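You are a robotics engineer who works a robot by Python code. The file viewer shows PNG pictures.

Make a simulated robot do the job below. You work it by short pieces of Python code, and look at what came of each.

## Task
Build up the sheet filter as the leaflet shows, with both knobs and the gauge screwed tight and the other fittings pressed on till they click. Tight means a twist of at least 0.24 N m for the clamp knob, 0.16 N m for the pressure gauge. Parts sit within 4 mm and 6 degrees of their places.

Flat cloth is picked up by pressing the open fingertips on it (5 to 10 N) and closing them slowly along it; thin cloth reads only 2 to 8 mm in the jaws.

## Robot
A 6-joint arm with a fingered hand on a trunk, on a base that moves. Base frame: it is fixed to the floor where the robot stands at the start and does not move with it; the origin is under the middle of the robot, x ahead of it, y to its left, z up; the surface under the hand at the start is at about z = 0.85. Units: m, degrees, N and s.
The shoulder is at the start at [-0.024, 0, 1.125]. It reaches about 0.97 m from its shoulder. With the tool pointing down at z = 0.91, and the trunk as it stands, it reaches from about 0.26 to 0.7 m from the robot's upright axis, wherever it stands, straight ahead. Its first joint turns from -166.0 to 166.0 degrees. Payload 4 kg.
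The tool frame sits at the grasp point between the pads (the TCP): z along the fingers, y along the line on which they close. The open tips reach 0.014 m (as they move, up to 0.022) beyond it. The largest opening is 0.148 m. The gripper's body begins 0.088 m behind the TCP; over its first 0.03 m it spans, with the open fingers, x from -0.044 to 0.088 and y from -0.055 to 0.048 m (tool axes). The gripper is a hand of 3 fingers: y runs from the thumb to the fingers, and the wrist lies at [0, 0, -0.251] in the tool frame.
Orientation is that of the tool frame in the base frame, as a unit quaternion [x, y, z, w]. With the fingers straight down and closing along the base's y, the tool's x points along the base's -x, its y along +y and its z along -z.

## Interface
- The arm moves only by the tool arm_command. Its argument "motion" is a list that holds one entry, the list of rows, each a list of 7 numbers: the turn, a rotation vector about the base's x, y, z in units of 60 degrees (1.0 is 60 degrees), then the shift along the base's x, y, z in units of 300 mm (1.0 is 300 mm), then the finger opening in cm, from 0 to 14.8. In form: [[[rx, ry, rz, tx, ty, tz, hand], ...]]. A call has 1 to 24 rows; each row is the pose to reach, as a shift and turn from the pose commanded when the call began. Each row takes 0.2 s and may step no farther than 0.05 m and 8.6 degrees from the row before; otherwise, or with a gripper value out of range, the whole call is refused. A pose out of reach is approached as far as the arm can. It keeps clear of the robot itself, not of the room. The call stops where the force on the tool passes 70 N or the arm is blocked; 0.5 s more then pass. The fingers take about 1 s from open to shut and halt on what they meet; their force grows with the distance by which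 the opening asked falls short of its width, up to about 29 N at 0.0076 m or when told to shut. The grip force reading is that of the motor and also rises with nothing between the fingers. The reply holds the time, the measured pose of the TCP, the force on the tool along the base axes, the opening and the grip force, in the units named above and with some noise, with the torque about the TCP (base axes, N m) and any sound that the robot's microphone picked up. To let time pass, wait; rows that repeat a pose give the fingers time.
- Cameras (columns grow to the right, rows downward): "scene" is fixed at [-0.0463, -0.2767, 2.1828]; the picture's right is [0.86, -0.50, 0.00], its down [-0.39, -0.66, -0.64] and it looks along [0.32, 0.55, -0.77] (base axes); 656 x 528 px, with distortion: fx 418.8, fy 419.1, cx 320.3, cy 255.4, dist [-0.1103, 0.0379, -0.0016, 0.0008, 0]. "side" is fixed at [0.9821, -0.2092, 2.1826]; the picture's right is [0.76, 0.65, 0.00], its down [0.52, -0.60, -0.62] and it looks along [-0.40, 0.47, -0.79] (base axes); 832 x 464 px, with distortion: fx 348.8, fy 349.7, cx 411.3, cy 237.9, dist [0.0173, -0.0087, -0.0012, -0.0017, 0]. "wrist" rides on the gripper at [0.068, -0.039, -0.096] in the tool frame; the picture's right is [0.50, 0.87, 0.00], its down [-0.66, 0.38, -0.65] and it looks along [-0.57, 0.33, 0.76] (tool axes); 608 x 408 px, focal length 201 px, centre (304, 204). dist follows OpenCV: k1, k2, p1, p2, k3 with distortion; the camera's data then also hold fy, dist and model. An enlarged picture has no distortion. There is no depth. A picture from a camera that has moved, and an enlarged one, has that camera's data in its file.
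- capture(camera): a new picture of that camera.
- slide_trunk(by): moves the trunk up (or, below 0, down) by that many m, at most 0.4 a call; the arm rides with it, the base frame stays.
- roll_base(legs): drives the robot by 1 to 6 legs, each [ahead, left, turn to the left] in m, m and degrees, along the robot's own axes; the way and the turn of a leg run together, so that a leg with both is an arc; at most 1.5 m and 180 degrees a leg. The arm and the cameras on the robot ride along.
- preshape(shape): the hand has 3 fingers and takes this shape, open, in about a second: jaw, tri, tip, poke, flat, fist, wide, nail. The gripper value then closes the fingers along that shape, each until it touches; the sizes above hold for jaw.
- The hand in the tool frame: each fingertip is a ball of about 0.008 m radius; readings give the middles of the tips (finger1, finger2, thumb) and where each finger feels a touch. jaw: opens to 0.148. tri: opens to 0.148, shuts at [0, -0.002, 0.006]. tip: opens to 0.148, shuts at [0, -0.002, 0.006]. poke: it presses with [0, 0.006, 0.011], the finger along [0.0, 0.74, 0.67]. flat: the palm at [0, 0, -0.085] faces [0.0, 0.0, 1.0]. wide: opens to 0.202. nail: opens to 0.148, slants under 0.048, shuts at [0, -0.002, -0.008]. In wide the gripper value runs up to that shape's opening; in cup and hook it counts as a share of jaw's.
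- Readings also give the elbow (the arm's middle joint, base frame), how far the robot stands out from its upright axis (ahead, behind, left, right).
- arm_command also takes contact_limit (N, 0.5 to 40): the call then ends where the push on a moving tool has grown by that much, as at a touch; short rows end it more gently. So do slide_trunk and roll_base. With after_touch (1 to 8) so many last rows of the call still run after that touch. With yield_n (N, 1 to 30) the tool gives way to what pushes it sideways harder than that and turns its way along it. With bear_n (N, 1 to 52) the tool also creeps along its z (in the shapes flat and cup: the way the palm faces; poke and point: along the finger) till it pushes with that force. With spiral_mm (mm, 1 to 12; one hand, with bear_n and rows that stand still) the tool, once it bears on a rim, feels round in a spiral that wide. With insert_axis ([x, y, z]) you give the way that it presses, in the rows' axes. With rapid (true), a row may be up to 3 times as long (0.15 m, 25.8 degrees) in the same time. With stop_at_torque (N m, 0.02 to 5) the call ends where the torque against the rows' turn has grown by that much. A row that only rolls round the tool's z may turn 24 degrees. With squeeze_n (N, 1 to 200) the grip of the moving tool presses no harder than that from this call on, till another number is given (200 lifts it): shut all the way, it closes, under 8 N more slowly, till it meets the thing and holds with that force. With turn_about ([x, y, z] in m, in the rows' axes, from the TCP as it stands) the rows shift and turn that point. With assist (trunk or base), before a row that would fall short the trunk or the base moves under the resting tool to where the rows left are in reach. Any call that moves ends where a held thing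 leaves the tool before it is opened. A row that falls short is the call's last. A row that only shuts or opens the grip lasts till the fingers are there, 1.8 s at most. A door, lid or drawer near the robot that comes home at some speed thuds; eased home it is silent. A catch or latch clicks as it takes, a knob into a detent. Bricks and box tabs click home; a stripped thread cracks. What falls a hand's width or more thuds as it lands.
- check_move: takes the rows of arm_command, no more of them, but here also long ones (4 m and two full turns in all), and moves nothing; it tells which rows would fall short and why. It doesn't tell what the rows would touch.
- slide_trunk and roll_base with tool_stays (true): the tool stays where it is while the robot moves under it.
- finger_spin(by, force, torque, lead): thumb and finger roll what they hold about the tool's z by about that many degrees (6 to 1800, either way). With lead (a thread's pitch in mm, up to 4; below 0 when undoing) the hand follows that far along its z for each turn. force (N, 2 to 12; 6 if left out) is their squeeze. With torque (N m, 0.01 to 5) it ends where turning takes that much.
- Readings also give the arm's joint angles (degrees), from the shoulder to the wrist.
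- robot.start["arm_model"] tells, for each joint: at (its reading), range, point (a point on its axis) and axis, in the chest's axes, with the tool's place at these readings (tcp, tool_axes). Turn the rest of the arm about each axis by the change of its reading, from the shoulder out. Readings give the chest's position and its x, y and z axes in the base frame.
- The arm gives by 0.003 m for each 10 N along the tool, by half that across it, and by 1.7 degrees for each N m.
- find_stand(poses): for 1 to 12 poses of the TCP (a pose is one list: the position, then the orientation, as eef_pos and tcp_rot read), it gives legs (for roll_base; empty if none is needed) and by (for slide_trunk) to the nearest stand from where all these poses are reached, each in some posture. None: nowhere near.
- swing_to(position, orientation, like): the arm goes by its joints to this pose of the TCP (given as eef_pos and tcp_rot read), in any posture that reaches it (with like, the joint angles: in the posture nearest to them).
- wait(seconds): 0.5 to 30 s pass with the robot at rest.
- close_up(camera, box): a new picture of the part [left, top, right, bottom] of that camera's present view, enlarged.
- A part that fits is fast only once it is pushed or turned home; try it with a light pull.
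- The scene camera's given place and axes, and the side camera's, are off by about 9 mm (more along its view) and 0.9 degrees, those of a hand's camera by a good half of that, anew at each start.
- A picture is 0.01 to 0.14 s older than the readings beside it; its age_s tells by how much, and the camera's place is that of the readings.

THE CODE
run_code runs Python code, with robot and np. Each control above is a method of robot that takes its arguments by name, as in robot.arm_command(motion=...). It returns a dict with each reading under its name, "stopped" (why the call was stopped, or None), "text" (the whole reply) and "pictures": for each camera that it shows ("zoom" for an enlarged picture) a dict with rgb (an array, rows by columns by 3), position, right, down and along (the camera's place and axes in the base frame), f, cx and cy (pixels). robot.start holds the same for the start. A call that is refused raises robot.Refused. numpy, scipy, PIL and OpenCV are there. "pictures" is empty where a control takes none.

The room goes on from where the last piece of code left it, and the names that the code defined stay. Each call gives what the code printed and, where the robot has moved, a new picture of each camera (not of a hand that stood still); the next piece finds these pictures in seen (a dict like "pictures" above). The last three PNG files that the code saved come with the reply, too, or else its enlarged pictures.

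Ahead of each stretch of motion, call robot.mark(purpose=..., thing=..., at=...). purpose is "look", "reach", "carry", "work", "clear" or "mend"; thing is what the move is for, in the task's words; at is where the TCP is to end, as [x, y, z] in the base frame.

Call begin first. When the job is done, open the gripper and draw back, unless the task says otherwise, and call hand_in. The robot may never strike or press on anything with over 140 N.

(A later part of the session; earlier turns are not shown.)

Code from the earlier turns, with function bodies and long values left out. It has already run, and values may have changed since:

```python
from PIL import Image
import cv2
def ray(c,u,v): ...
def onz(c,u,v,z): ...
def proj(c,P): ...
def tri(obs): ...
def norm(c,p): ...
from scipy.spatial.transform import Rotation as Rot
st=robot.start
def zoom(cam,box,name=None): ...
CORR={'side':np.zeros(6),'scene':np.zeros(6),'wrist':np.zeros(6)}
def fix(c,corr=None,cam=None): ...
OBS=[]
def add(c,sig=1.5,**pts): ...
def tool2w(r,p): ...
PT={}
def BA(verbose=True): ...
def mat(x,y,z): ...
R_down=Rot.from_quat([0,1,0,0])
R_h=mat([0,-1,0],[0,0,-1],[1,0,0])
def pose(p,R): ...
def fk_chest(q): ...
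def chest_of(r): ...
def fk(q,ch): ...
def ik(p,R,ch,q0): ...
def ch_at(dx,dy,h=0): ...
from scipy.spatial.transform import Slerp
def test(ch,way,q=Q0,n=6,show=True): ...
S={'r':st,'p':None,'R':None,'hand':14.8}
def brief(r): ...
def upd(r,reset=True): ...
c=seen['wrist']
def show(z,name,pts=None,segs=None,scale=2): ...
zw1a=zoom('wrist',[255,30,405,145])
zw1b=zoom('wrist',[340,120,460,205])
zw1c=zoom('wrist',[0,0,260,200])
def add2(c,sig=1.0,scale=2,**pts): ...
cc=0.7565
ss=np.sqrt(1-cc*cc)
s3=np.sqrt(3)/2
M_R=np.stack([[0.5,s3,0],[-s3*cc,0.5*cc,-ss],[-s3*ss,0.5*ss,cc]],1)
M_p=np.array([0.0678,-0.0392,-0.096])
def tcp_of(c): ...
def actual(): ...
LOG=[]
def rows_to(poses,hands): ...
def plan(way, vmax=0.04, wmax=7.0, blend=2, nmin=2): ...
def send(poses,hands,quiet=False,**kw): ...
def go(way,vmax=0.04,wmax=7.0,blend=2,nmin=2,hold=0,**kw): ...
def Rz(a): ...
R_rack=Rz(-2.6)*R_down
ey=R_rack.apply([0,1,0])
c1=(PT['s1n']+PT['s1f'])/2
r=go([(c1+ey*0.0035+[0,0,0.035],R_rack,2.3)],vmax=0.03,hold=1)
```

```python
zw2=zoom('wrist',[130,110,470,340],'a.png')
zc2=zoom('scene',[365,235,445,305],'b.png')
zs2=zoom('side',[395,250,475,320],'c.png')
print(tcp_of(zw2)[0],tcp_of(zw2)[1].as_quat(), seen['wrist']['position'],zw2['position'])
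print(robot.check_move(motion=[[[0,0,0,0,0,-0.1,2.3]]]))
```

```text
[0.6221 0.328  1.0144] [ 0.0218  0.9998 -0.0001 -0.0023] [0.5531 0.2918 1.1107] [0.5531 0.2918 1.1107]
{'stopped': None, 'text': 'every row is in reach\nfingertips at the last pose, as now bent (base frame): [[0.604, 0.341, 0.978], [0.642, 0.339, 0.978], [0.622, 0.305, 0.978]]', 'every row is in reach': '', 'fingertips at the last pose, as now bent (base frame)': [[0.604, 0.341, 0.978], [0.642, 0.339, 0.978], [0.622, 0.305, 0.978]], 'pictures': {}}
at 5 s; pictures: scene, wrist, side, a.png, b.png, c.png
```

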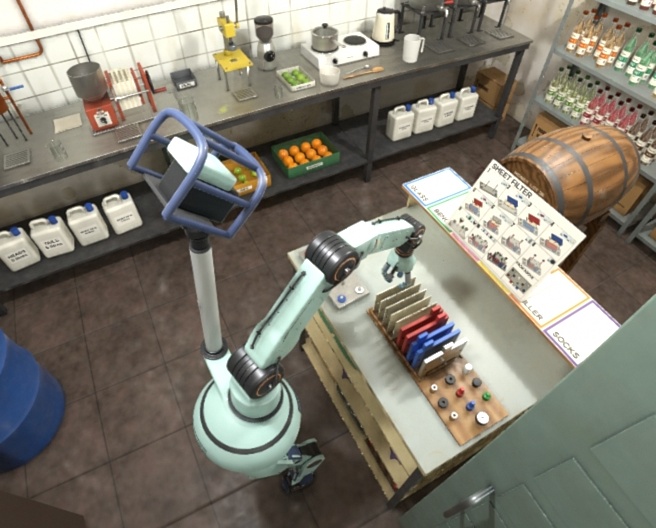

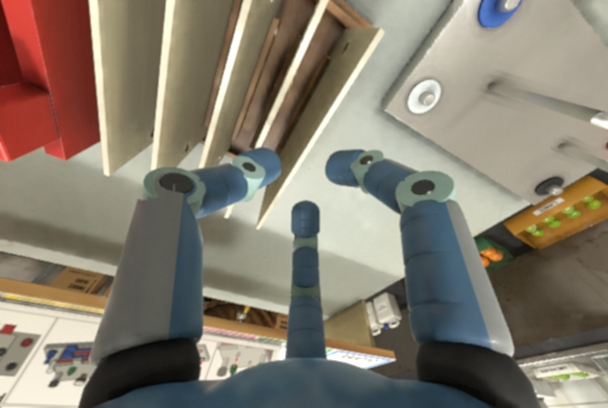

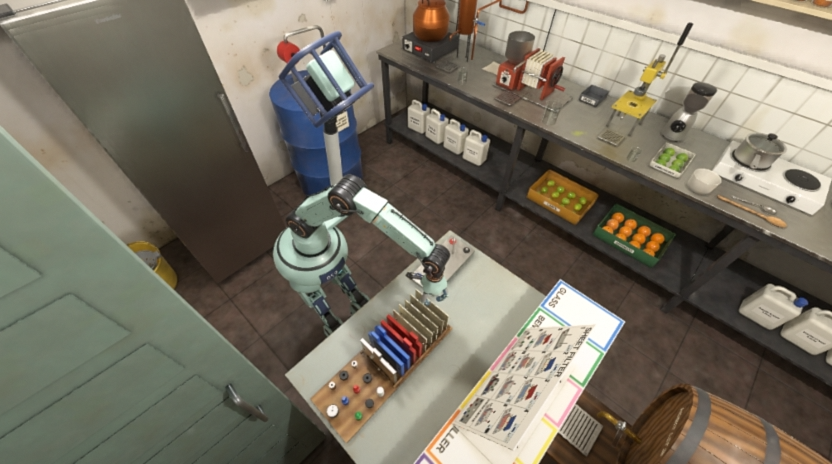

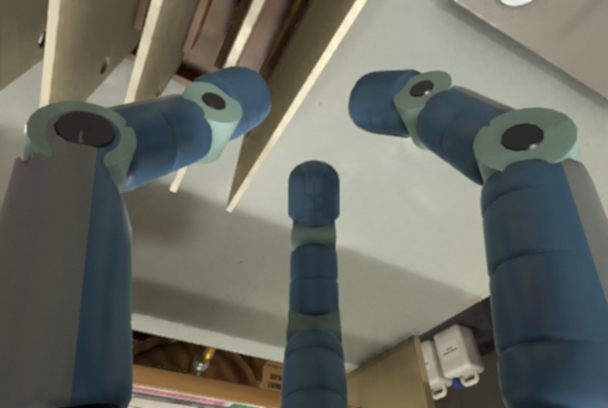

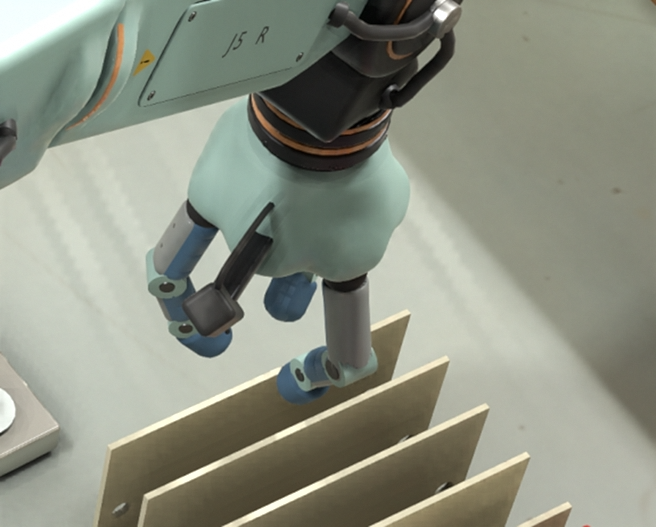

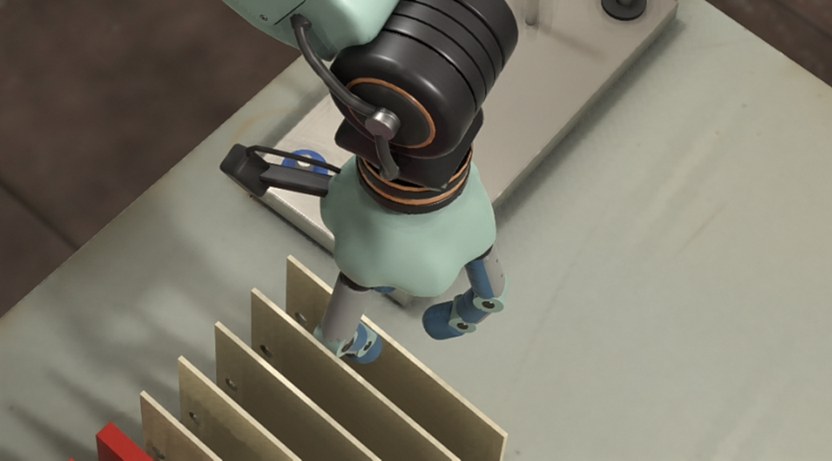

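```python
def totool(c):
    p,R=tcp_of(c);f=fix(c);d=dict(f)
    d['position']=R.inv().apply(f['position']-p)
    for k in('right','down','along'): d[k]=R.inv().apply(f[k])
    return d
def onplane(c,u,v,n,d0):
    o,d=ray(c,u,v);n=np.array(n,float);return o+d*(d0-o@n)/(d@n)
ct=totool(zw2)
for off in (0.007,0.009):
  for nm,uv in dict(DIP=(213,100),PIP=(85,128)).items(): print('thumb',nm,onplane(ct,*uv,[1,0,0],off))
  e1=np.array([s3,.5,0]);n1=np.array([.5,-s3,0])
  for nm,uv in dict(DIP=(421,88),PIP=(521,137)).items():
    p=onplane(ct,*uv,n1,off);print('f1',nm,p@e1,p[2])
print('tips',onplane(ct,244,93,[1,0,0],0),onplane(ct,379,101,n1,0))
zw2a=zoom('wrist',[220,130,390,250],'a.png')
zw2b=zoom('wrist',[370,0,608,210]);show(zw2b,'b.png',PT)
zw2c=zoom('wrist',[60,0,400,240]);show(zw2c,'c.png',PT)
```

```text
thumb DIP [ 0.007  -0.034  -0.0098]
thumb PIP [ 0.007  -0.0544 -0.0379]
f1 DIP 0.04002983402672183 -0.008563807694528955
f1 PIP 0.052799790335638724 -0.03975162395027709
thumb DIP [ 0.009  -0.034  -0.0128]
thumb PIP [ 0.009  -0.0537 -0.0399]
f1 DIP 0.03996677782085844 -0.01167986478181901
f1 PIP 0.052282259861467395 -0.04175772735956939
tips [ 0.     -0.0253  0.0126] [0.0233 0.0135 0.0059]
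at 5 s; pictures: a.png, b.png, c.png
```

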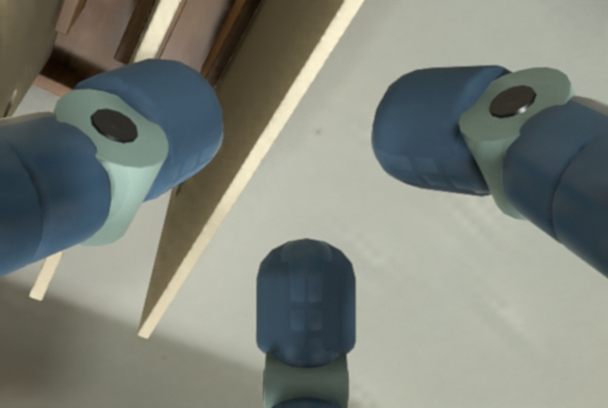

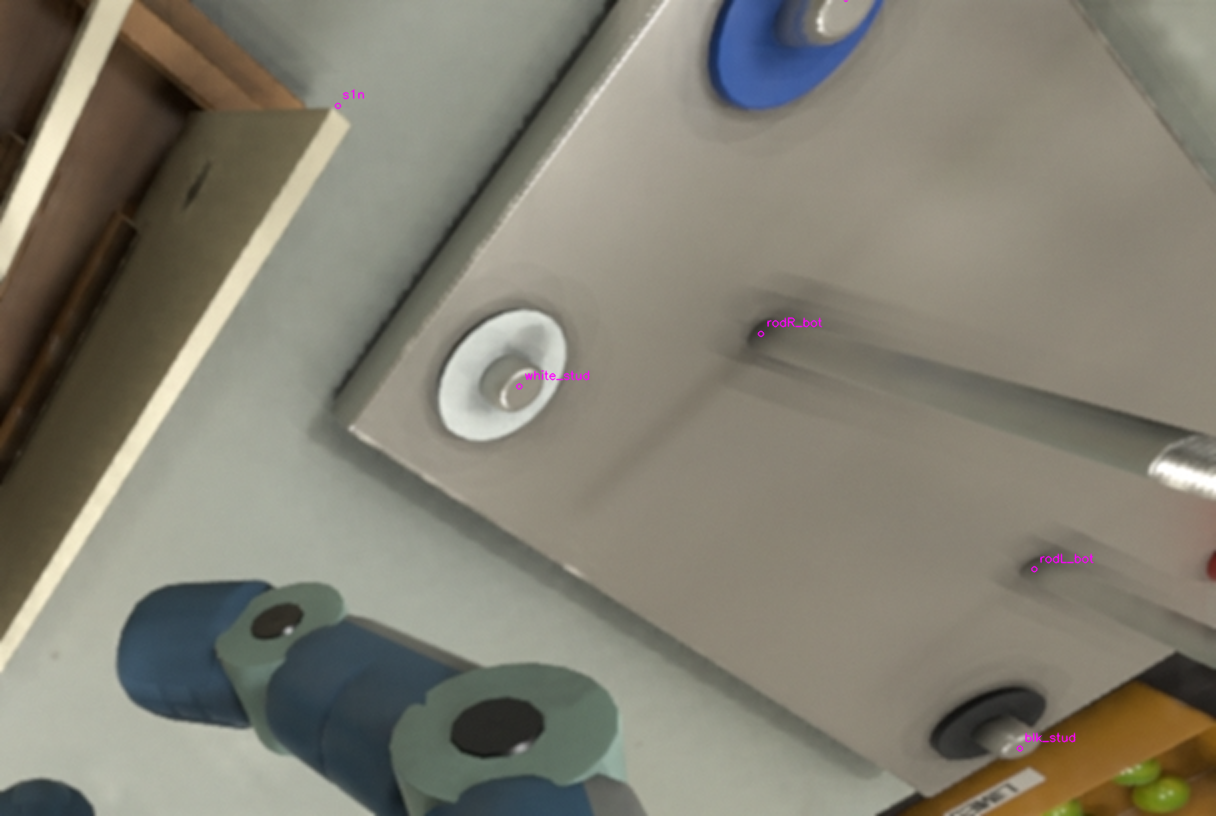

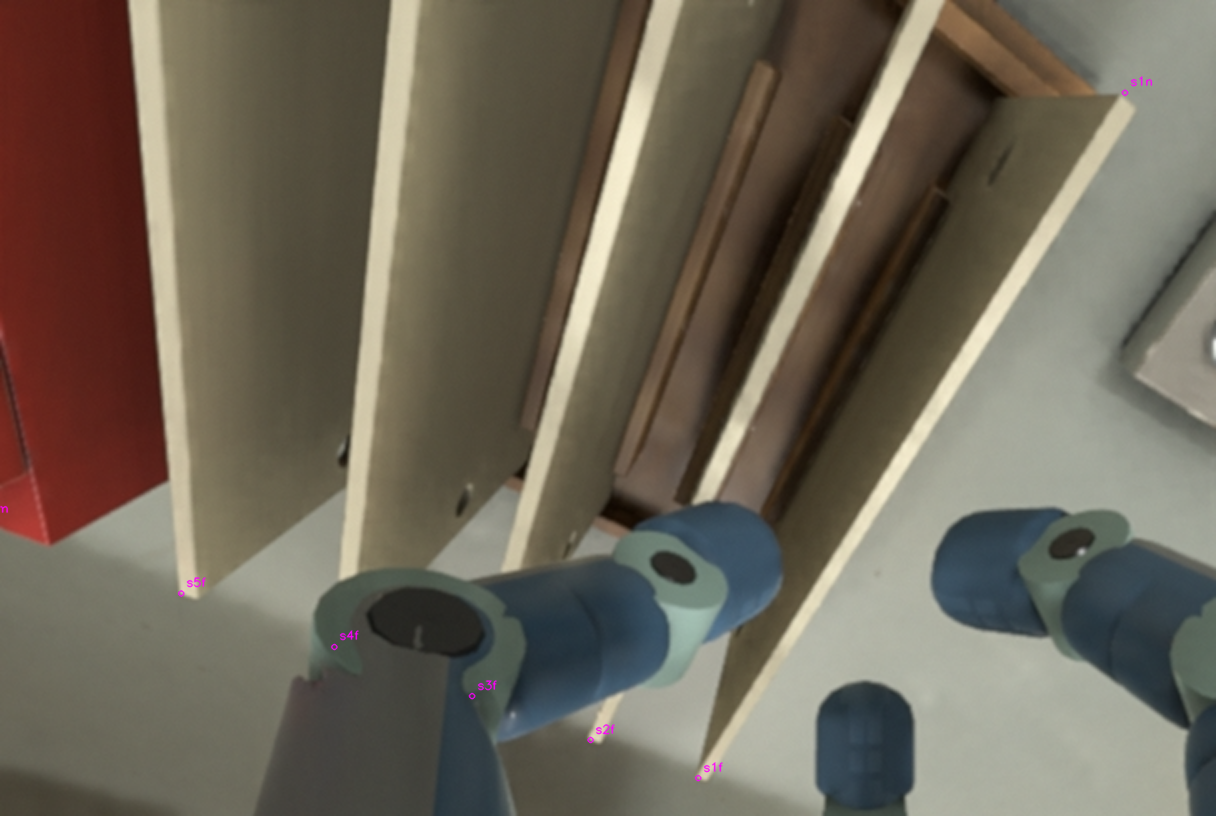

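```python
add2(zw2b,s1n=(340,116),white_stud=(519,390),rodR_bot=(778,338),blk_stud=(1021,745))
add2(zw2c,s1n=(1126,102),s5f=(190,596),s2f=(596,741),s1f=(704,779))
def BAq(keys):
    BA(False)
    for c in CORR: print(c,(CORR[c][:3]*1e3).round(1),np.degrees(CORR[c][3:]).round(2))
    for k in keys:
        print(k,PT[k],[round(float(np.linalg.norm(proj(fix(c),PT[k])[0]-[u,v])),1) for n,c,u,v,s in OBS if n==k])
BAq(['s1n','s1f','s2n','s2f','rodR_top','rodL_top','rodR_bot','rodL_bot','white_stud','blk_stud'])
zz=zoom('wrist',[250,140,370,260])
ct=totool(zz)
def circ(c,r,n=24,a=(1,0,0),b=(0,1,0)): 
    t=np.linspace(0,2*np.pi,n+1);return np.array(c)+r*(np.outer(np.cos(t),a)+np.outer(np.sin(t),b))
def ball(cam,c,r):
    d=np.array(c)-fix(cam)['position'];d/=np.linalg.norm(d);a=np.cross(d,[0.3,0.2,1]);a/=np.linalg.norm(a);return circ(c,r,24,a,np.cross(d,a))
tips=[S['pa']+S['Ra'].apply(t) for t in ([0.0193,0.0118,0.006],[-0.019,0.012,0.006],[0,-0.023,0.006])]
show(zw2a,'a.png',segs=[ball(zw2a,t,0.008) for t in tips])
```

```text
side [-0.7  3.3 -1.1] [0.6  0.01 0.  ]
scene [8.  5.5 7.9] [-0.12 -0.04 -0.15]
wrist [0.5 3.3 1.9] [-0.48  0.03 -0.05]
s1n [0.5385 0.3287 0.9802] [1.5, 0.8, 0.3, 0.7, 1.2, 0.1, 0.5]
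s1f [0.7065 0.3219 0.9805] [1.7, 0.9, 1.0, 0.9, 0.8, 1.0]
s2n [0.5368 0.298  0.9803] [0.9, 1.0, 0.4]
s2f [0.7052 0.2914 0.9805] [1.0, 0.8, 0.5, 0.3]
rodR_top [0.5057 0.4868 0.9917] [0.1, 2.0, 2.8, 1.3, 0.7, 1.2]
rodL_top [0.5051 0.6311 0.9918] [0.4, 0.9, 0.5]
rodR_bot [0.5055 0.487  0.8773] [1.3, 2.2, 0.8, 3.3]
rodL_bot [0.5053 0.6308 0.877 ] [1.8, 3.3, 0.3]
white_stud [0.5458 0.4309 0.8905] [2.1, 1.7, 0.4, 1.1]
blk_stud [0.5453 0.6864 0.8907] [0.6, 1.1, 0.9, 1.9]
at 5 s; pictures: a.png
```

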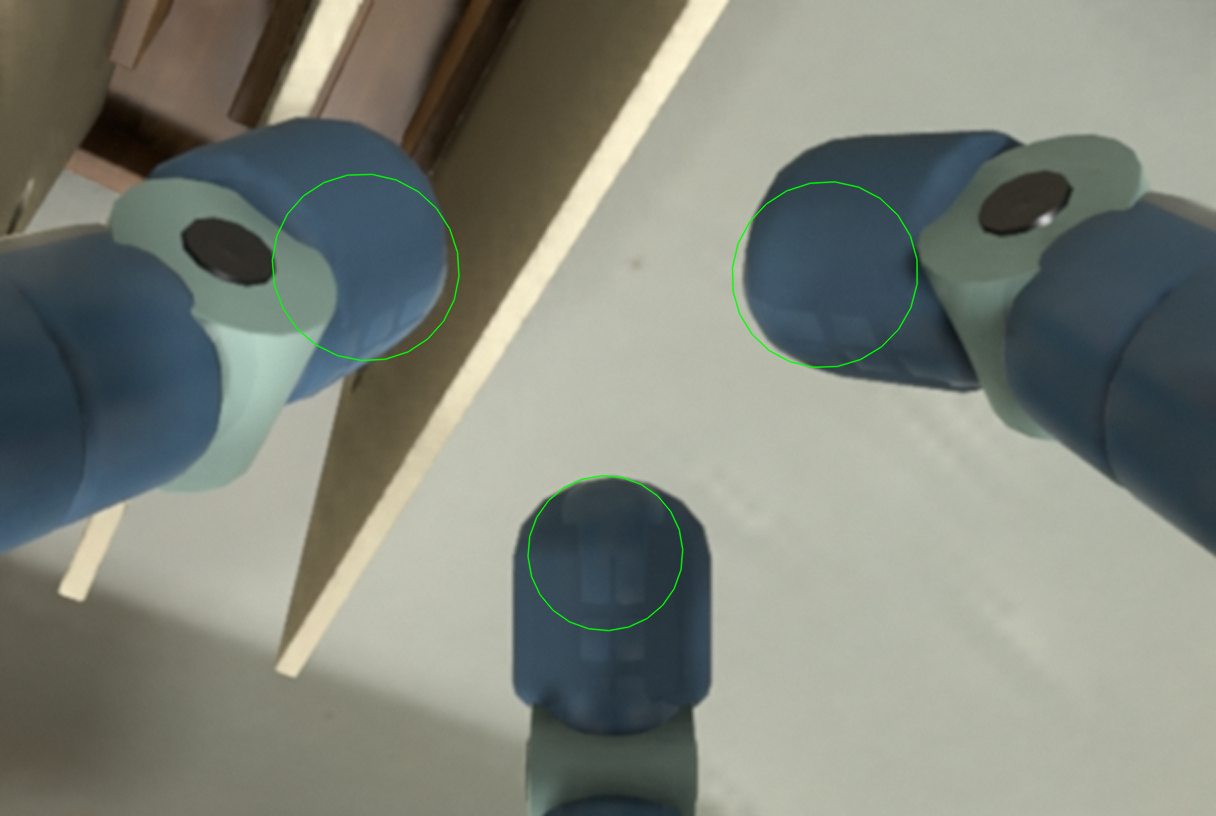

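```python
c1=(PT['s1n']+PT['s1f'])/2
R_rack=Rz(-2.45)*R_down;ey=R_rack.apply([0,1,0])
r=go([(c1+ey*0.004+[0,0,0.018],R_rack,1.7),(c1+ey*0.004+[0,0,-0.004],R_rack,1.7)],vmax=0.012,contact_limit=5)
zw3=zoom('wrist',[200,100,410,260],'a.png')
zc3=zoom('scene',[372,255,442,315],'b.png')
```

```text
t: 7.3 | eef_pos: [0.6233, 0.3307, 0.975] | tcp_rot: [0.023, 1.0, 0.0, -0.002] | wrist_force: [-0.1, -0.1, -0.2] | torque: [-0.01, 0.0, -0.02] | finger_gap: 0.0173 | gripper_force: 0.1 | fingertips: [[0.0139, 0.0077, 0.0062], [-0.0143, 0.008, 0.0067], [-0.0003, -0.0168, 0.0062]] | joint angles: [-11.6, 33.7, 0.0, 81.9, -1.7, 57.1, -75.1] | joints allow a turn about the tool's z of: [240.0, -90.0] | robot x, y, heading: [0.0741, 0.2185, -0.2]
  actual [0.6222 0.33   0.9766] err mm [-0.5  0.7  0.2] deg [ 0.06  0.23 -0.1 ] stopped: None
at 7 s; pictures: scene, wrist, side, a.png, b.png
```

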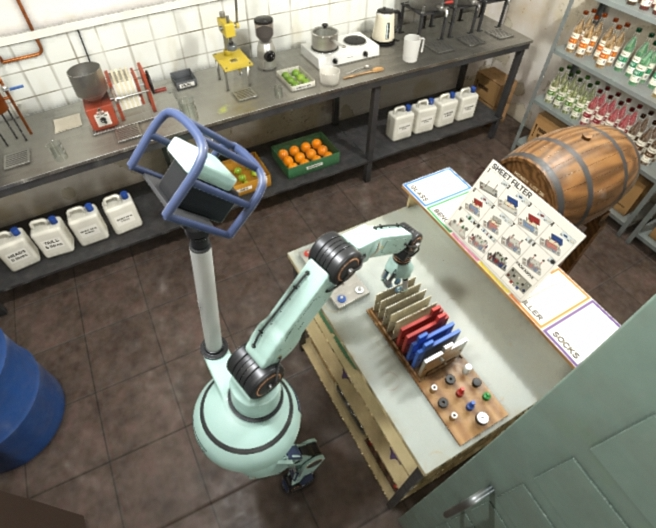

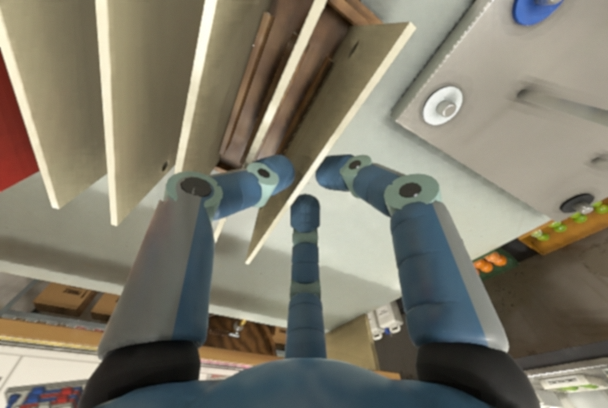

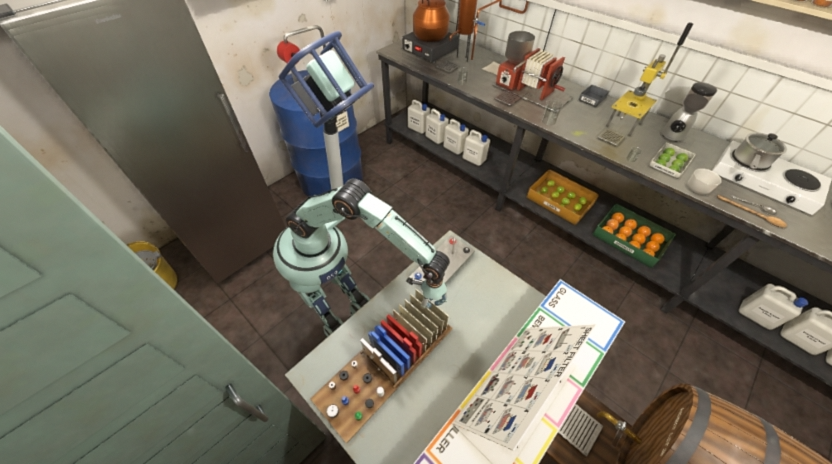

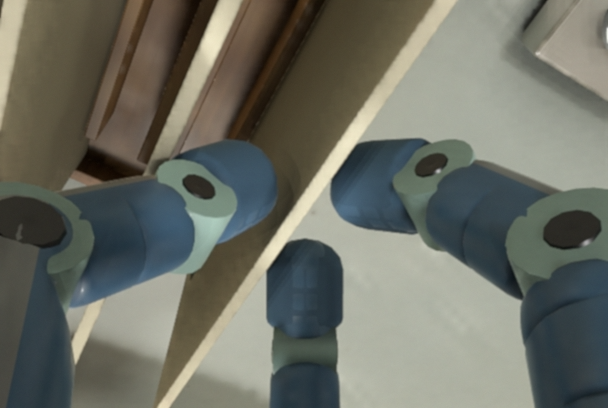

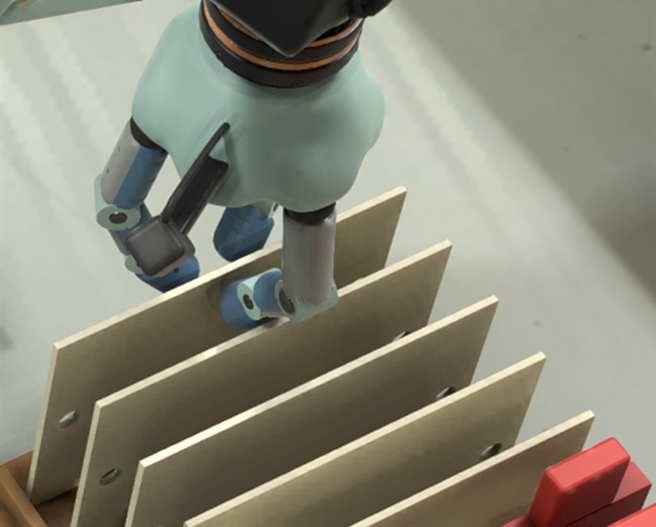

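```python
zw3b=zoom('wrist',[380,0,608,230]);show(zw3b,'a.png',PT)
zw3c=zoom('wrist',[20,130,290,290]);show(zw3c,'b.png',PT)
p=S['p'].copy()-ey*0.001
r=send([(p,R_rack)],[0.0])
zw4=zoom('wrist',[200,100,410,260],'c.png')
```

```text
t: 8.0 | eef_pos: [0.6226, 0.3296, 0.9754] | tcp_rot: [0.023, 1.0, 0.0, -0.002] | wrist_force: [0.8, -0.4, 0.5] | torque: [-0.01, 0.0, -0.01] | finger_gap: 0.0032 | gripper_force: 0.0 | fingertips: [[0.009, 0.0057, 0.0063], [-0.0085, 0.0056, 0.0064], [-0.0002, -0.0119, 0.0052]] | touch: [[0.0088, -0.0021, 0.0051], [-0.0096, -0.0016, 0.0055], [0.0007, -0.0057, 0.0067]] | joint angles: [-11.4, 33.6, 0.0, 81.9, -1.7, 57.1, -75.2] | joints allow a turn about the tool's z of: [240.0, -90.0] | robot x, y, heading: [0.0741, 0.2185, -0.2]
  actual [0.6223 0.3293 0.9744] err mm [-0.3  1.  -1.9] deg [ 0.09  0.29 -0.02] stopped: None
at 8 s; pictures: scene, wrist, side, a.png, b.png, c.png
```

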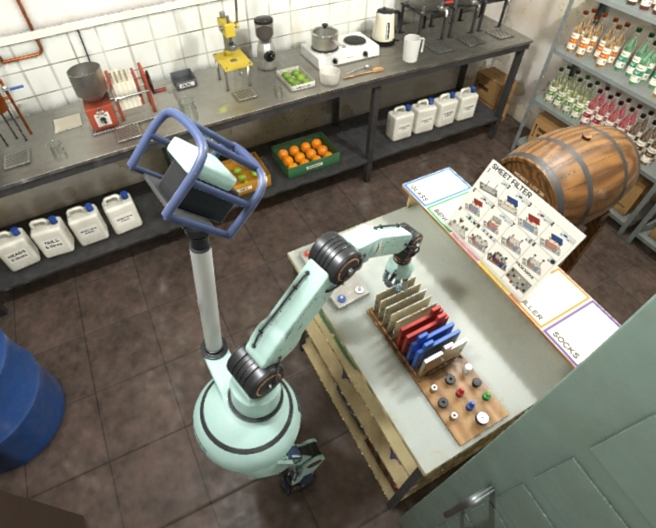

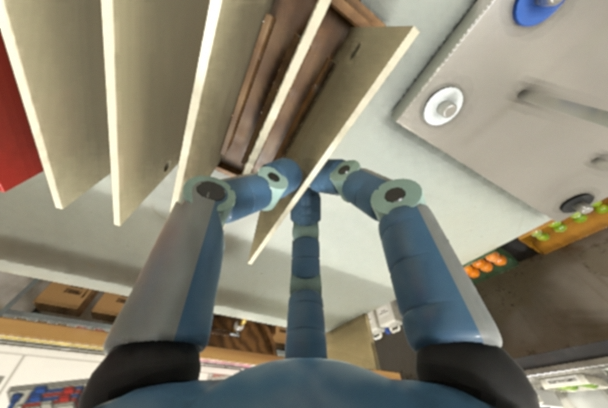

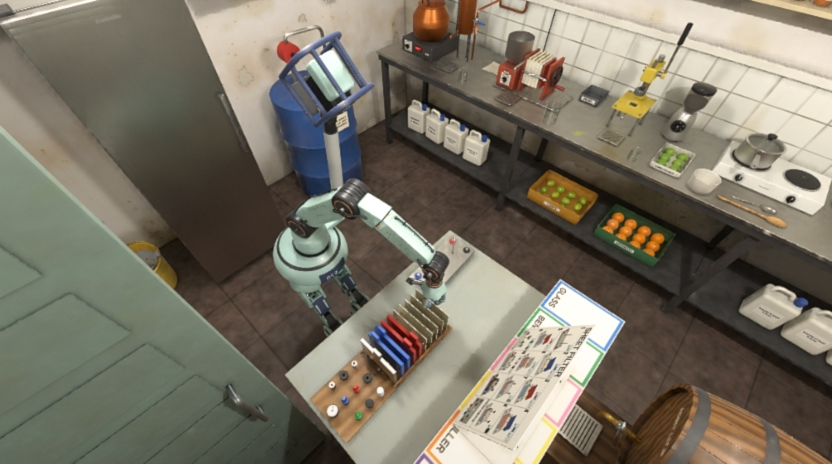

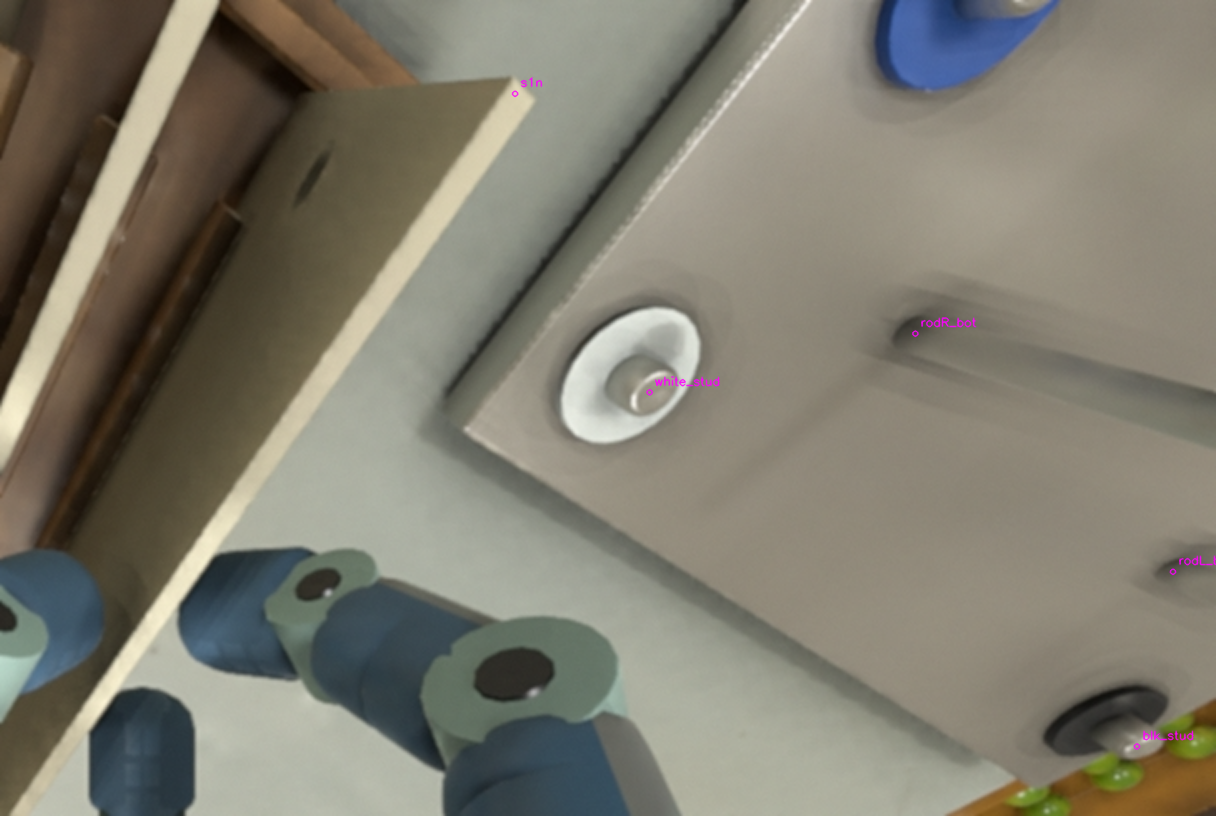

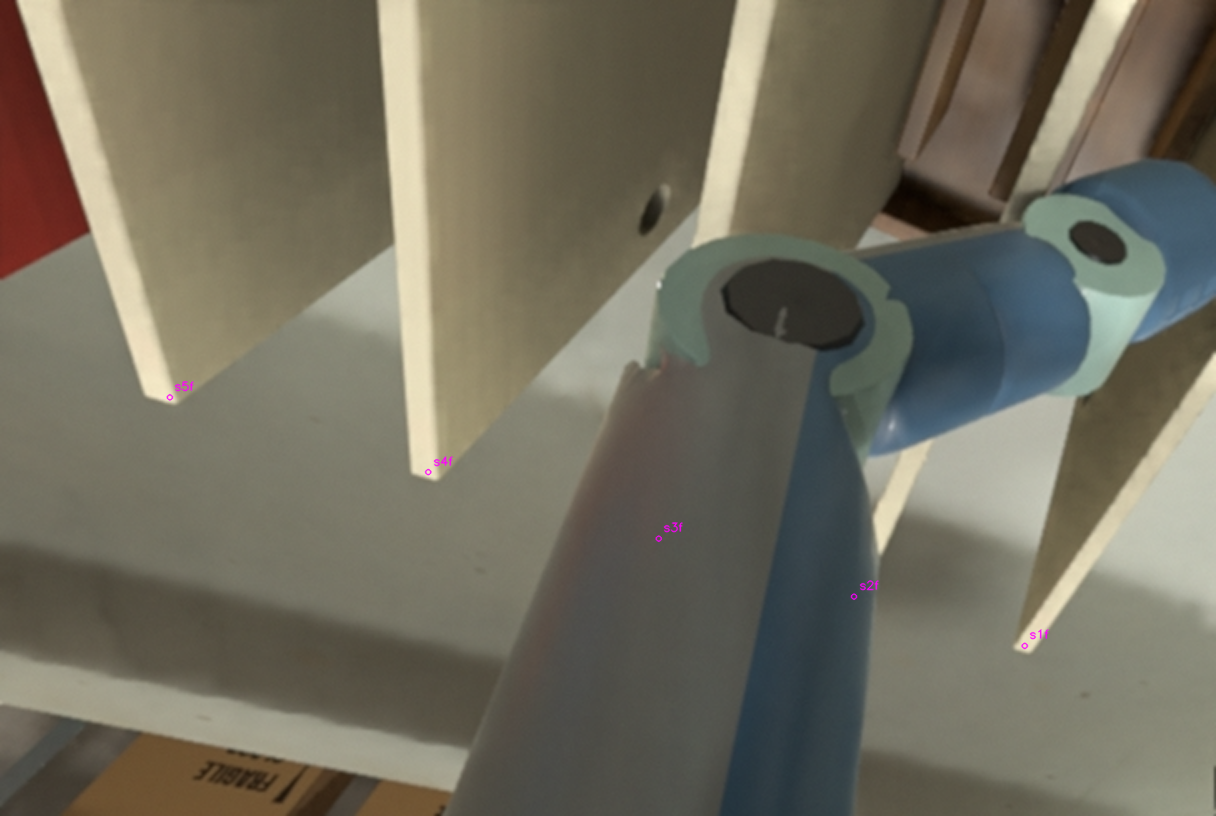

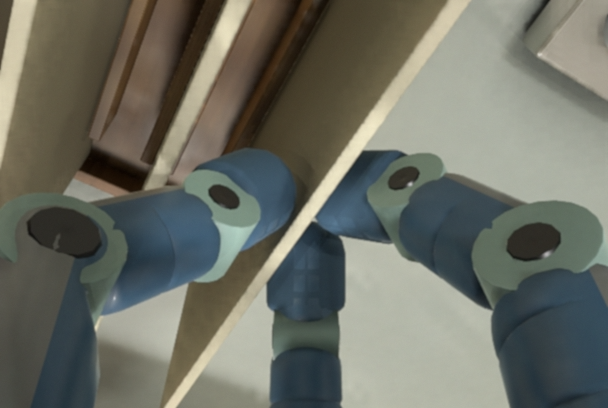

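```python
add2(zw3b,s1n=(524,88),white_stud=(654,393),blk_stud=(1142,743))
add2(zw3c,s5f=(160,400),s4f=(425,477),s1f=(1022,651))
def box_d(P,c,h,yaw=0):
    q=np.abs(Rz(-yaw).apply(P-np.array(c)))-np.array(h)
    return np.linalg.norm(np.maximum(q,0),axis=1)+np.minimum(q.max(1),0)
def cyl_d(P,xy,r,z0,z1):
    a=np.linalg.norm(P[:,:2]-np.array(xy)[:2],axis=1)-r;b=np.abs(P[:,2]-(z0+z1)/2)-(z1-z0)/2
    q=np.stack([a,b],1);return np.linalg.norm(np.maximum(q,0),axis=1)+np.minimum(q.max(1),0)
OB={'table':lambda P:box_d(P,[0.70,0.25,0.83],[0.297,0.50,0.02]),
'base':lambda P:box_d(P,[0.506,0.56,0.86],[0.068,0.155,0.012]),
'rodR':lambda P:cyl_d(P,[0.506,0.4875],0.004,0.87,0.99),'rodL':lambda P:cyl_d(P,[0.506,0.632],0.004,0.87,0.99)}
def rackob(n,c,t,tab=None):
    OB[n]=lambda P:box_d(P,[c[0],c[1],0.92],[0.085,t/2,0.06],-2.5)
    if tab is not None: OB[n+'t']=lambda P:box_d(P,[tab[0],tab[1],0.996],[0.017,0.005,0.016],-2.5)
for i in range(2,6): rackob(f's{i}',(PT[f's{i}n']+PT[f's{i}f'])/2,0.003)
ex=Rz(-2.5).apply([1,0,0])
for n,o in (('r1',-.05),('r2',-.05),('b1',.05),('b2',.05),('e',0)): rackob(n,PT[n+'t']+ex*o,0.01,PT[n+'t'])
def hand_pts(gap):
    r=gap/200+0.008;P=[];Rr=[]
    k=(r-0.023)/(0.082-0.023)
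    js=np.array([[r,0.006],[0.037+k*0.04,-0.011-k*0.004],[0.053+k*0.014,-0.04-k*.005],[0.035,-0.09]])
    for a in (30,150,270):
        e=np.array([np.cos(np.radians(a)),np.sin(np.radians(a))])
        for j0,j1,r0,r1 in zip(js[:-1],js[1:],(.008,.0095,.0105),(.0095,.0105,.0115)):
            for s in np.linspace(0,1,5):
                j=j0*(1-s)+j1*s;P.append([*(e*j[0]),j[1]]);Rr.append(r0*(1-s)+r1*s)
    for z in (-0.10,-0.115):
        for a in range(0,360,30): P.append([0.035*np.cos(np.radians(a)),0.035*np.sin(np.radians(a)),z]);Rr.append(0.014)
    for z,rr in((-0.15,.04),(-0.2,.055),(-0.25,.07)): P.append([0,0,z]);Rr.append(rr)
    P.append([0.072,-0.042,-0.102]);Rr.append(0.017)
    return np.array(P),np.array(Rr)
def plate_pts(cx,cz,t,y0=-0.003):
    return np.array([[cx+x,y0,cz+z] for x in np.linspace(-.085,.085,35) for z in np.linspace(-.06,.06,25)]),t/2
def check(way,held=None,skip=(),**kw):
    poses,hs=plan(way,**kw);best={}
    ch=chest_of(S['r']);q=np.array(S['r']['joint angles']);qs=[];worst=0
    prev=(S['p'],S['R'])
    for i,((p,R),h) in enumerate(zip(poses,hs)):
        q,e=ik(p,R,ch,q);qs.append(q);worst=max(worst,e)
        for pp,RR in (((p+prev[0])/2,Rot.concatenate([R,prev[1]]).mean()),(p,R)):
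            for nm,(P,rr) in [('hand',hand_pts(h))]+([('held',held)] if held is not None else []):
                W=pp+RR.apply(P)
                for k,f in OB.items():
                    if k in skip: continue
                    d=(f(W)-rr).min()
                    if d<best.get((nm,k),(9,))[0]: best[(nm,k)]=(d,i)
        prev=(p,R)
    qs=np.array(qs)
    print('rows',len(poses),'ikerr',round(worst,1),'qend',qs[-1].round(0),'max dq',np.abs(np.diff(qs,axis=0)).max(0).round(0) if len(qs)>1 else '', 'min|q6|',np.abs(qs[:,5]).min().round(0))
    print('  ',[(k,round(v[0]*1e3,1),v[1]) for k,v in sorted(best.items(),key=lambda a:a[1][0])[:6]])
def mix(R0,R1,s): return Slerp([0,1],Rot.concatenate([R0,R1]))(s)
p=S['p'].copy()
way=[(p+[0,0,0.06],R_rack,0),(p+[-0.01,0.015,0.135],R_rack,0),([0.52,0.46,1.13],mix(R_rack,R_h,0.55),0),([0.45,0.5595,1.06],R_h,0),([0.45,0.5595,1.03],R_h,0)]
check(way,plate_pts(0,0.055,0.003),wmax=7.5)
```

```text
rows 22 ikerr 0.0 qend [ -65.   41.    0.  128. -116.   93.  -10.] max dq [4. 4. 0. 5. 9. 5. 5.] min|q6| 57.0
   [(('hand', 's2'), np.float64(4.2), 0), (('held', 'table'), np.float64(16.2), 0), (('hand', 's3'), np.float64(26.5), 0), (('held', 's2'), np.float64(27.6), 0), (('held', 'rodR'), np.float64(41.5), 21), (('held', 'rodL'), np.float64(41.5), 21)]
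at 8 s; pictures: none, as the robot has not moved
```

```python
robot.mark(purpose='carry',thing='first filter sheet',at=[0.451,0.5595,0.90])
r=go(way,wmax=7.5,vmax=0.036,hold=1)
zc5=zoom('scene',[290,215,380,295],'a.png')
zs5=zoom('side',[395,215,485,290],'b.png')
zw5=zoom('wrist',[130,60,480,300],'c.png')
```

```text
t: 13.0 | eef_pos: [0.4497, 0.5604, 1.0297] | tcp_rot: [-0.5, 0.5, -0.499, 0.501] | wrist_force: [0.2, -0.2, -0.4] | torque: [0.02, 0.03, -0.02] | finger_gap: 0.0032 | gripper_force: 29.0 | fingertips: [[0.0044, 0.0041, 0.0044], [-0.005, 0.0042, 0.0052], [-0.0002, -0.0087, 0.0052]] | touch: [-, -, [-0.0005, -0.005, 0.0043]] | joint angles: [-64.9, 41.2, 0.0, 127.6, -116.0, 92.8, -10.0] | joints allow a turn about the tool's z of: [180.0, -160.0] | robot x, y, heading: [0.0741, 0.2185, -0.2]
  actual [0.4493 0.559  1.0309] err mm [-0.7 -0.5  0.9] deg [ 0.04 -0.07  0.09] stopped: None
at 13 s; pictures: scene, wrist, side, a.png, b.png, c.png
```

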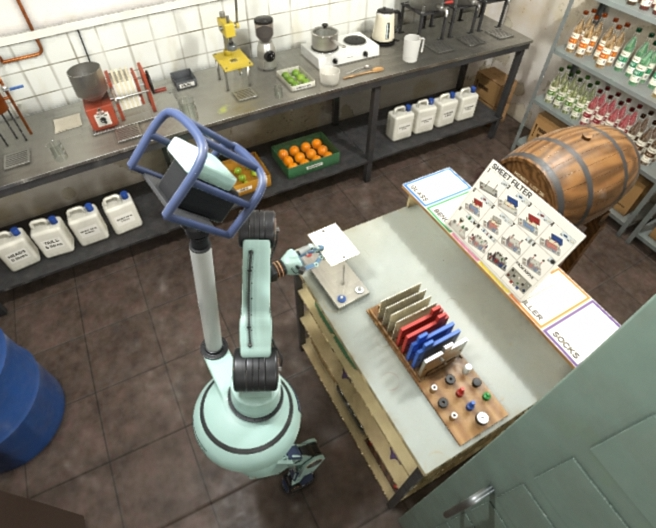

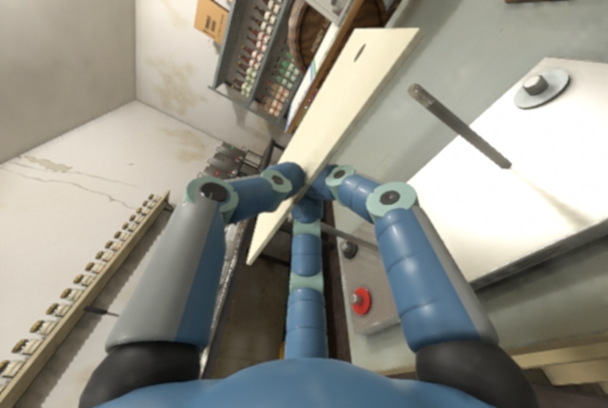

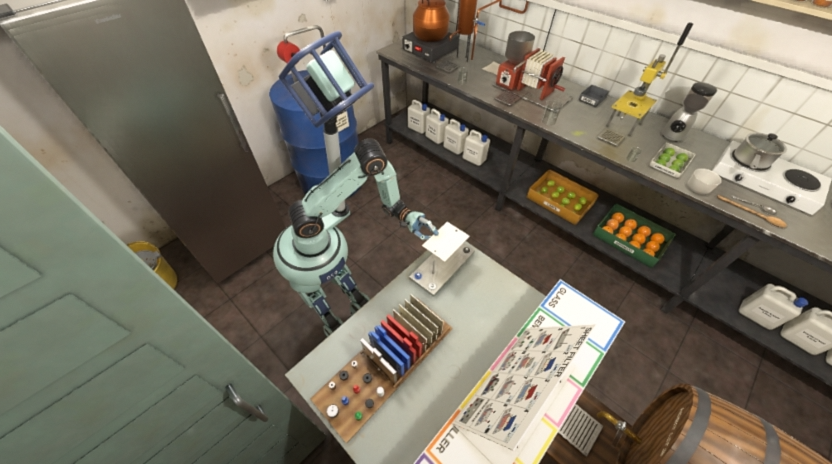

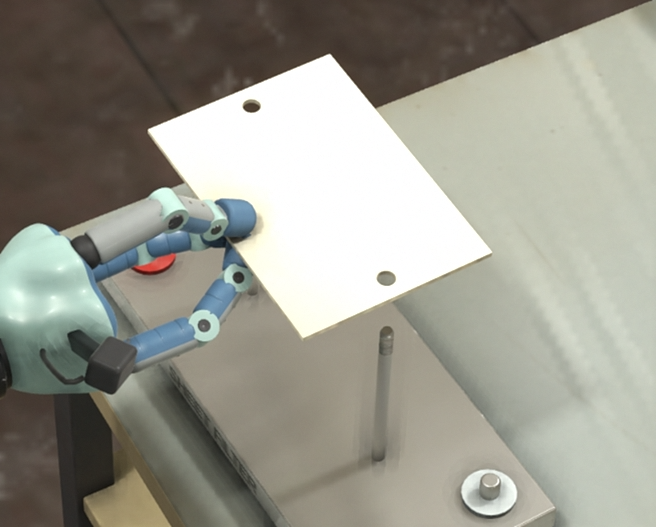

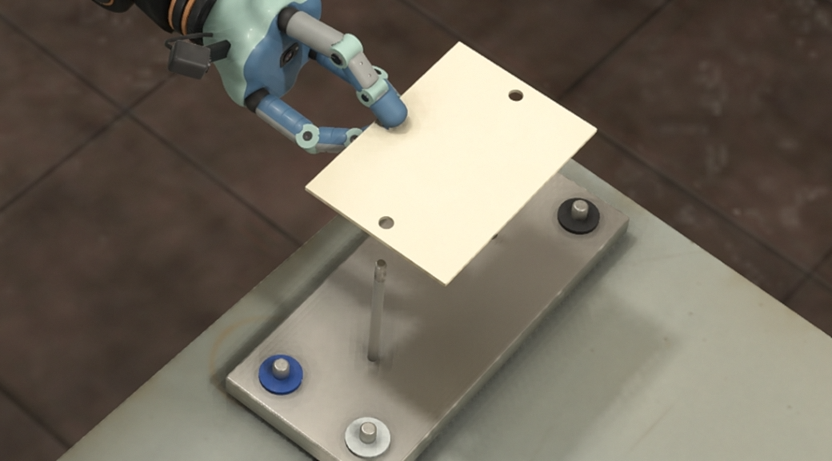

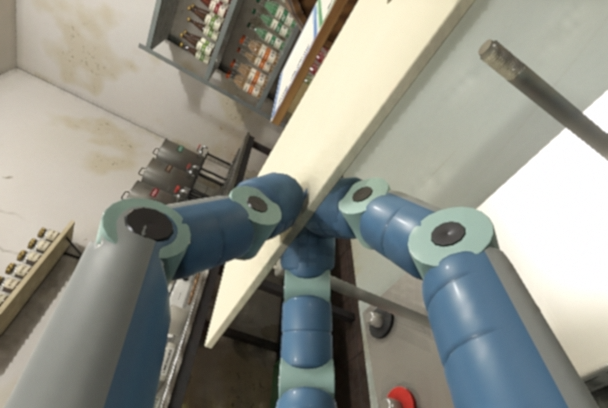

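```python
zw5a=zoom('wrist',[320,15,470,115]);show(zw5a,'a.png',PT)
zw5b=zoom('wrist',[235,210,400,325]);show(zw5b,'b.png',PT)
zw5c=zoom('wrist',[430,50,608,180]);show(zw5c,'c.png',PT)
```

```text
at 13 s; pictures: a.png, b.png, c.png
```

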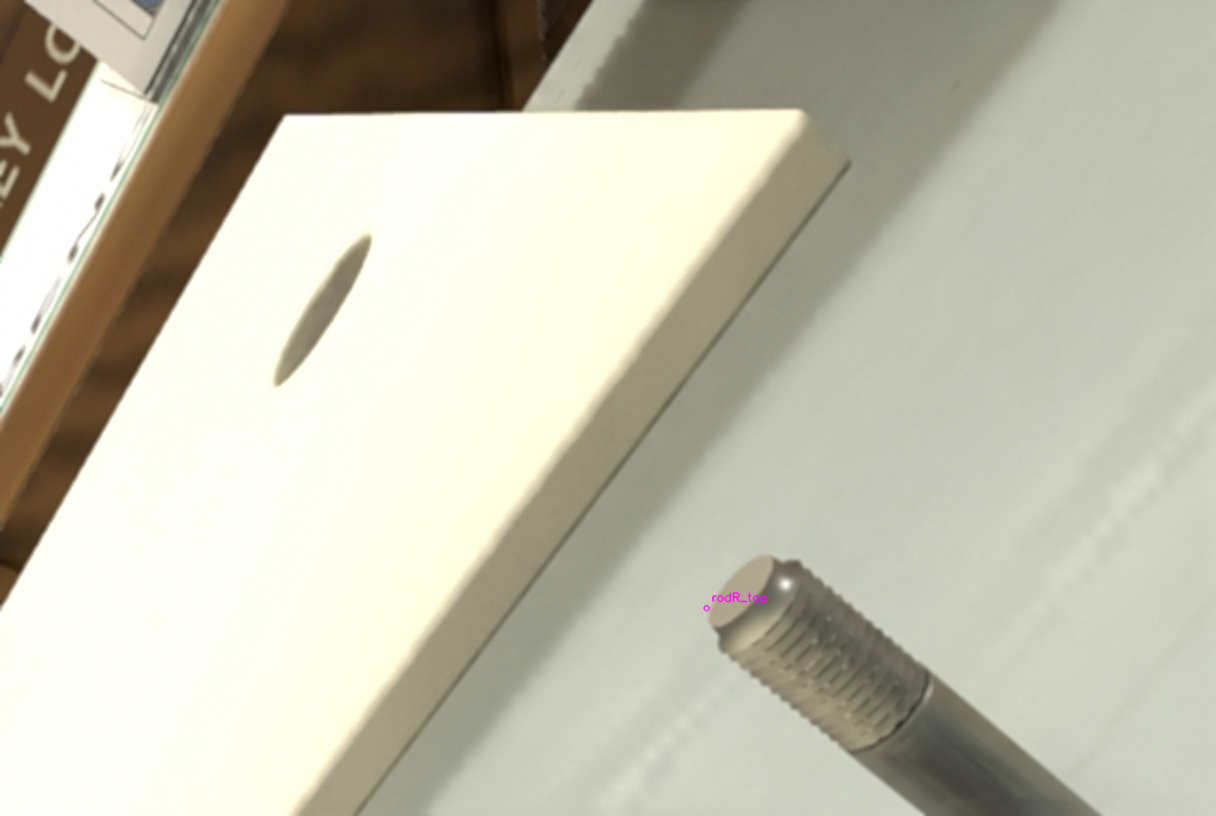

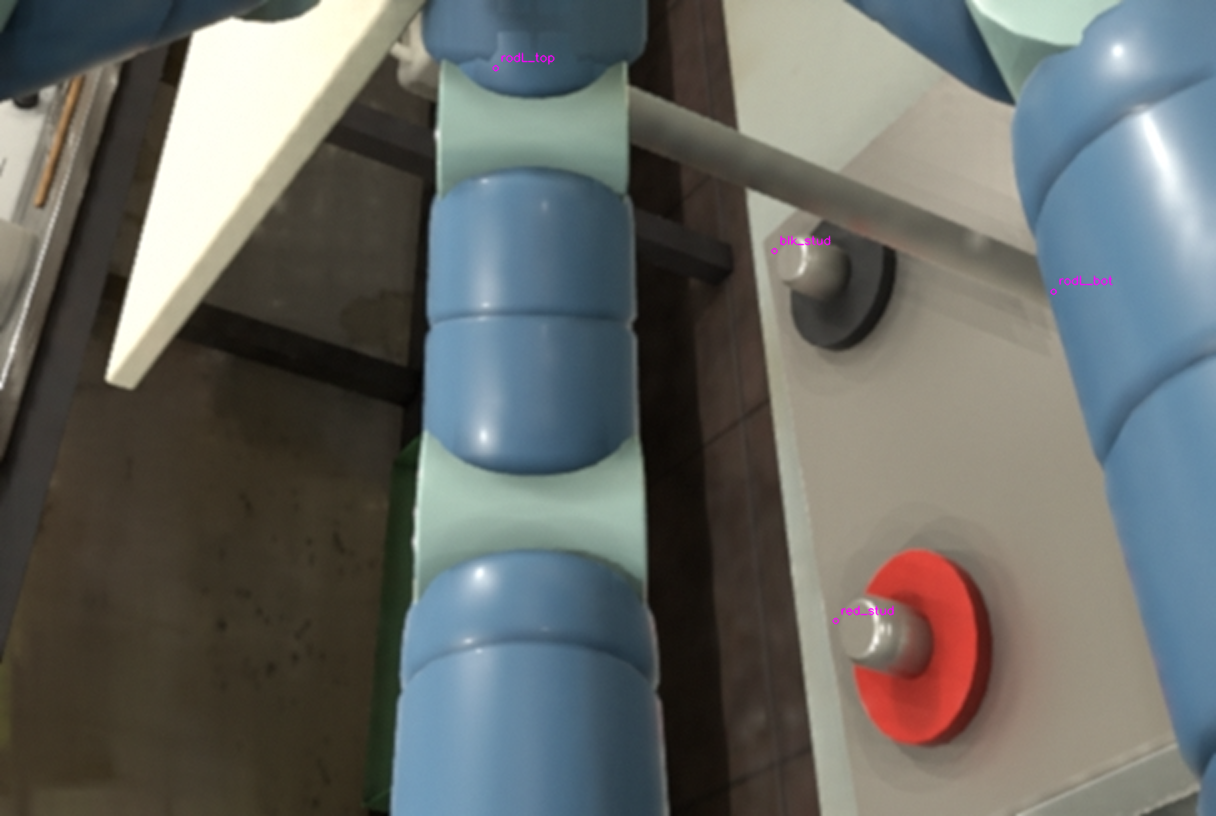

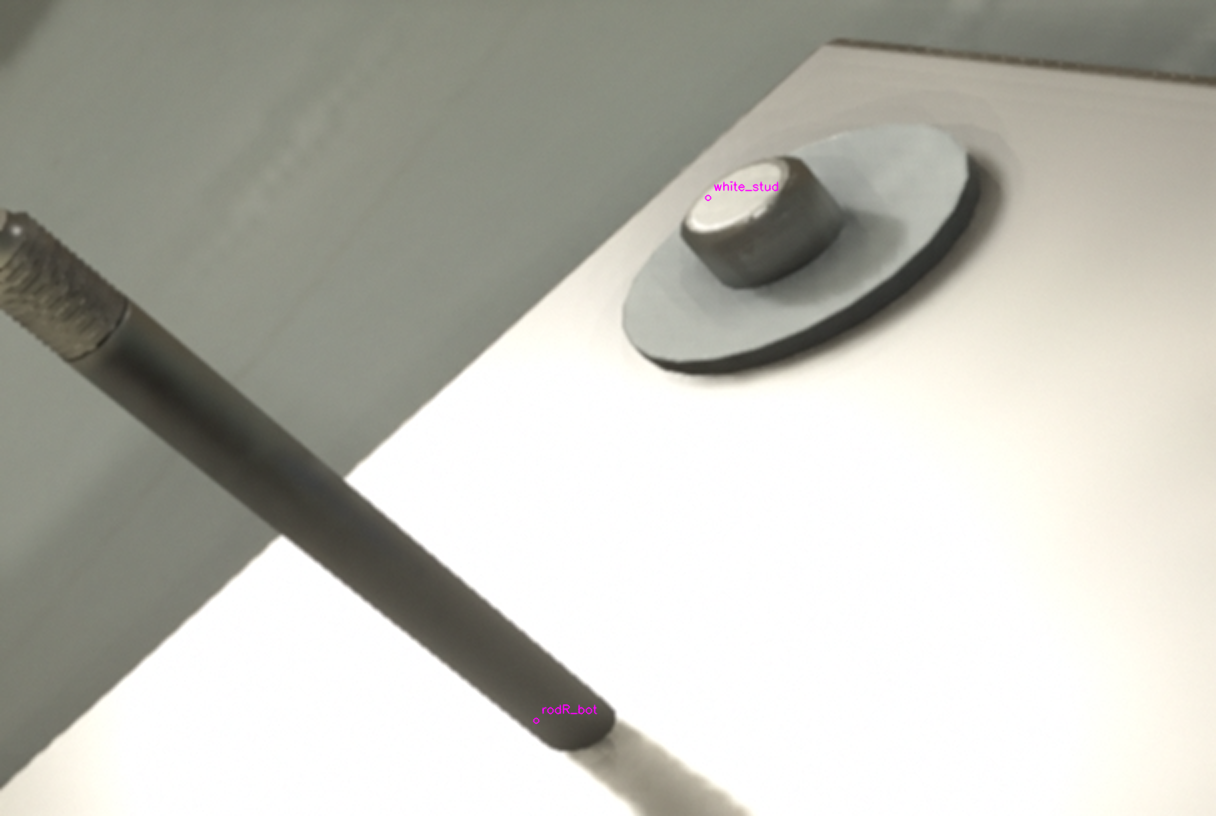

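```python
zc5=zoom('scene',[300,218,390,312]);show(zc5,'a.png',PT)
zs5=zoom('side',[405,218,485,296]);show(zs5,'b.png',PT)
```

```text
at 13 s; pictures: a.png, b.png
```

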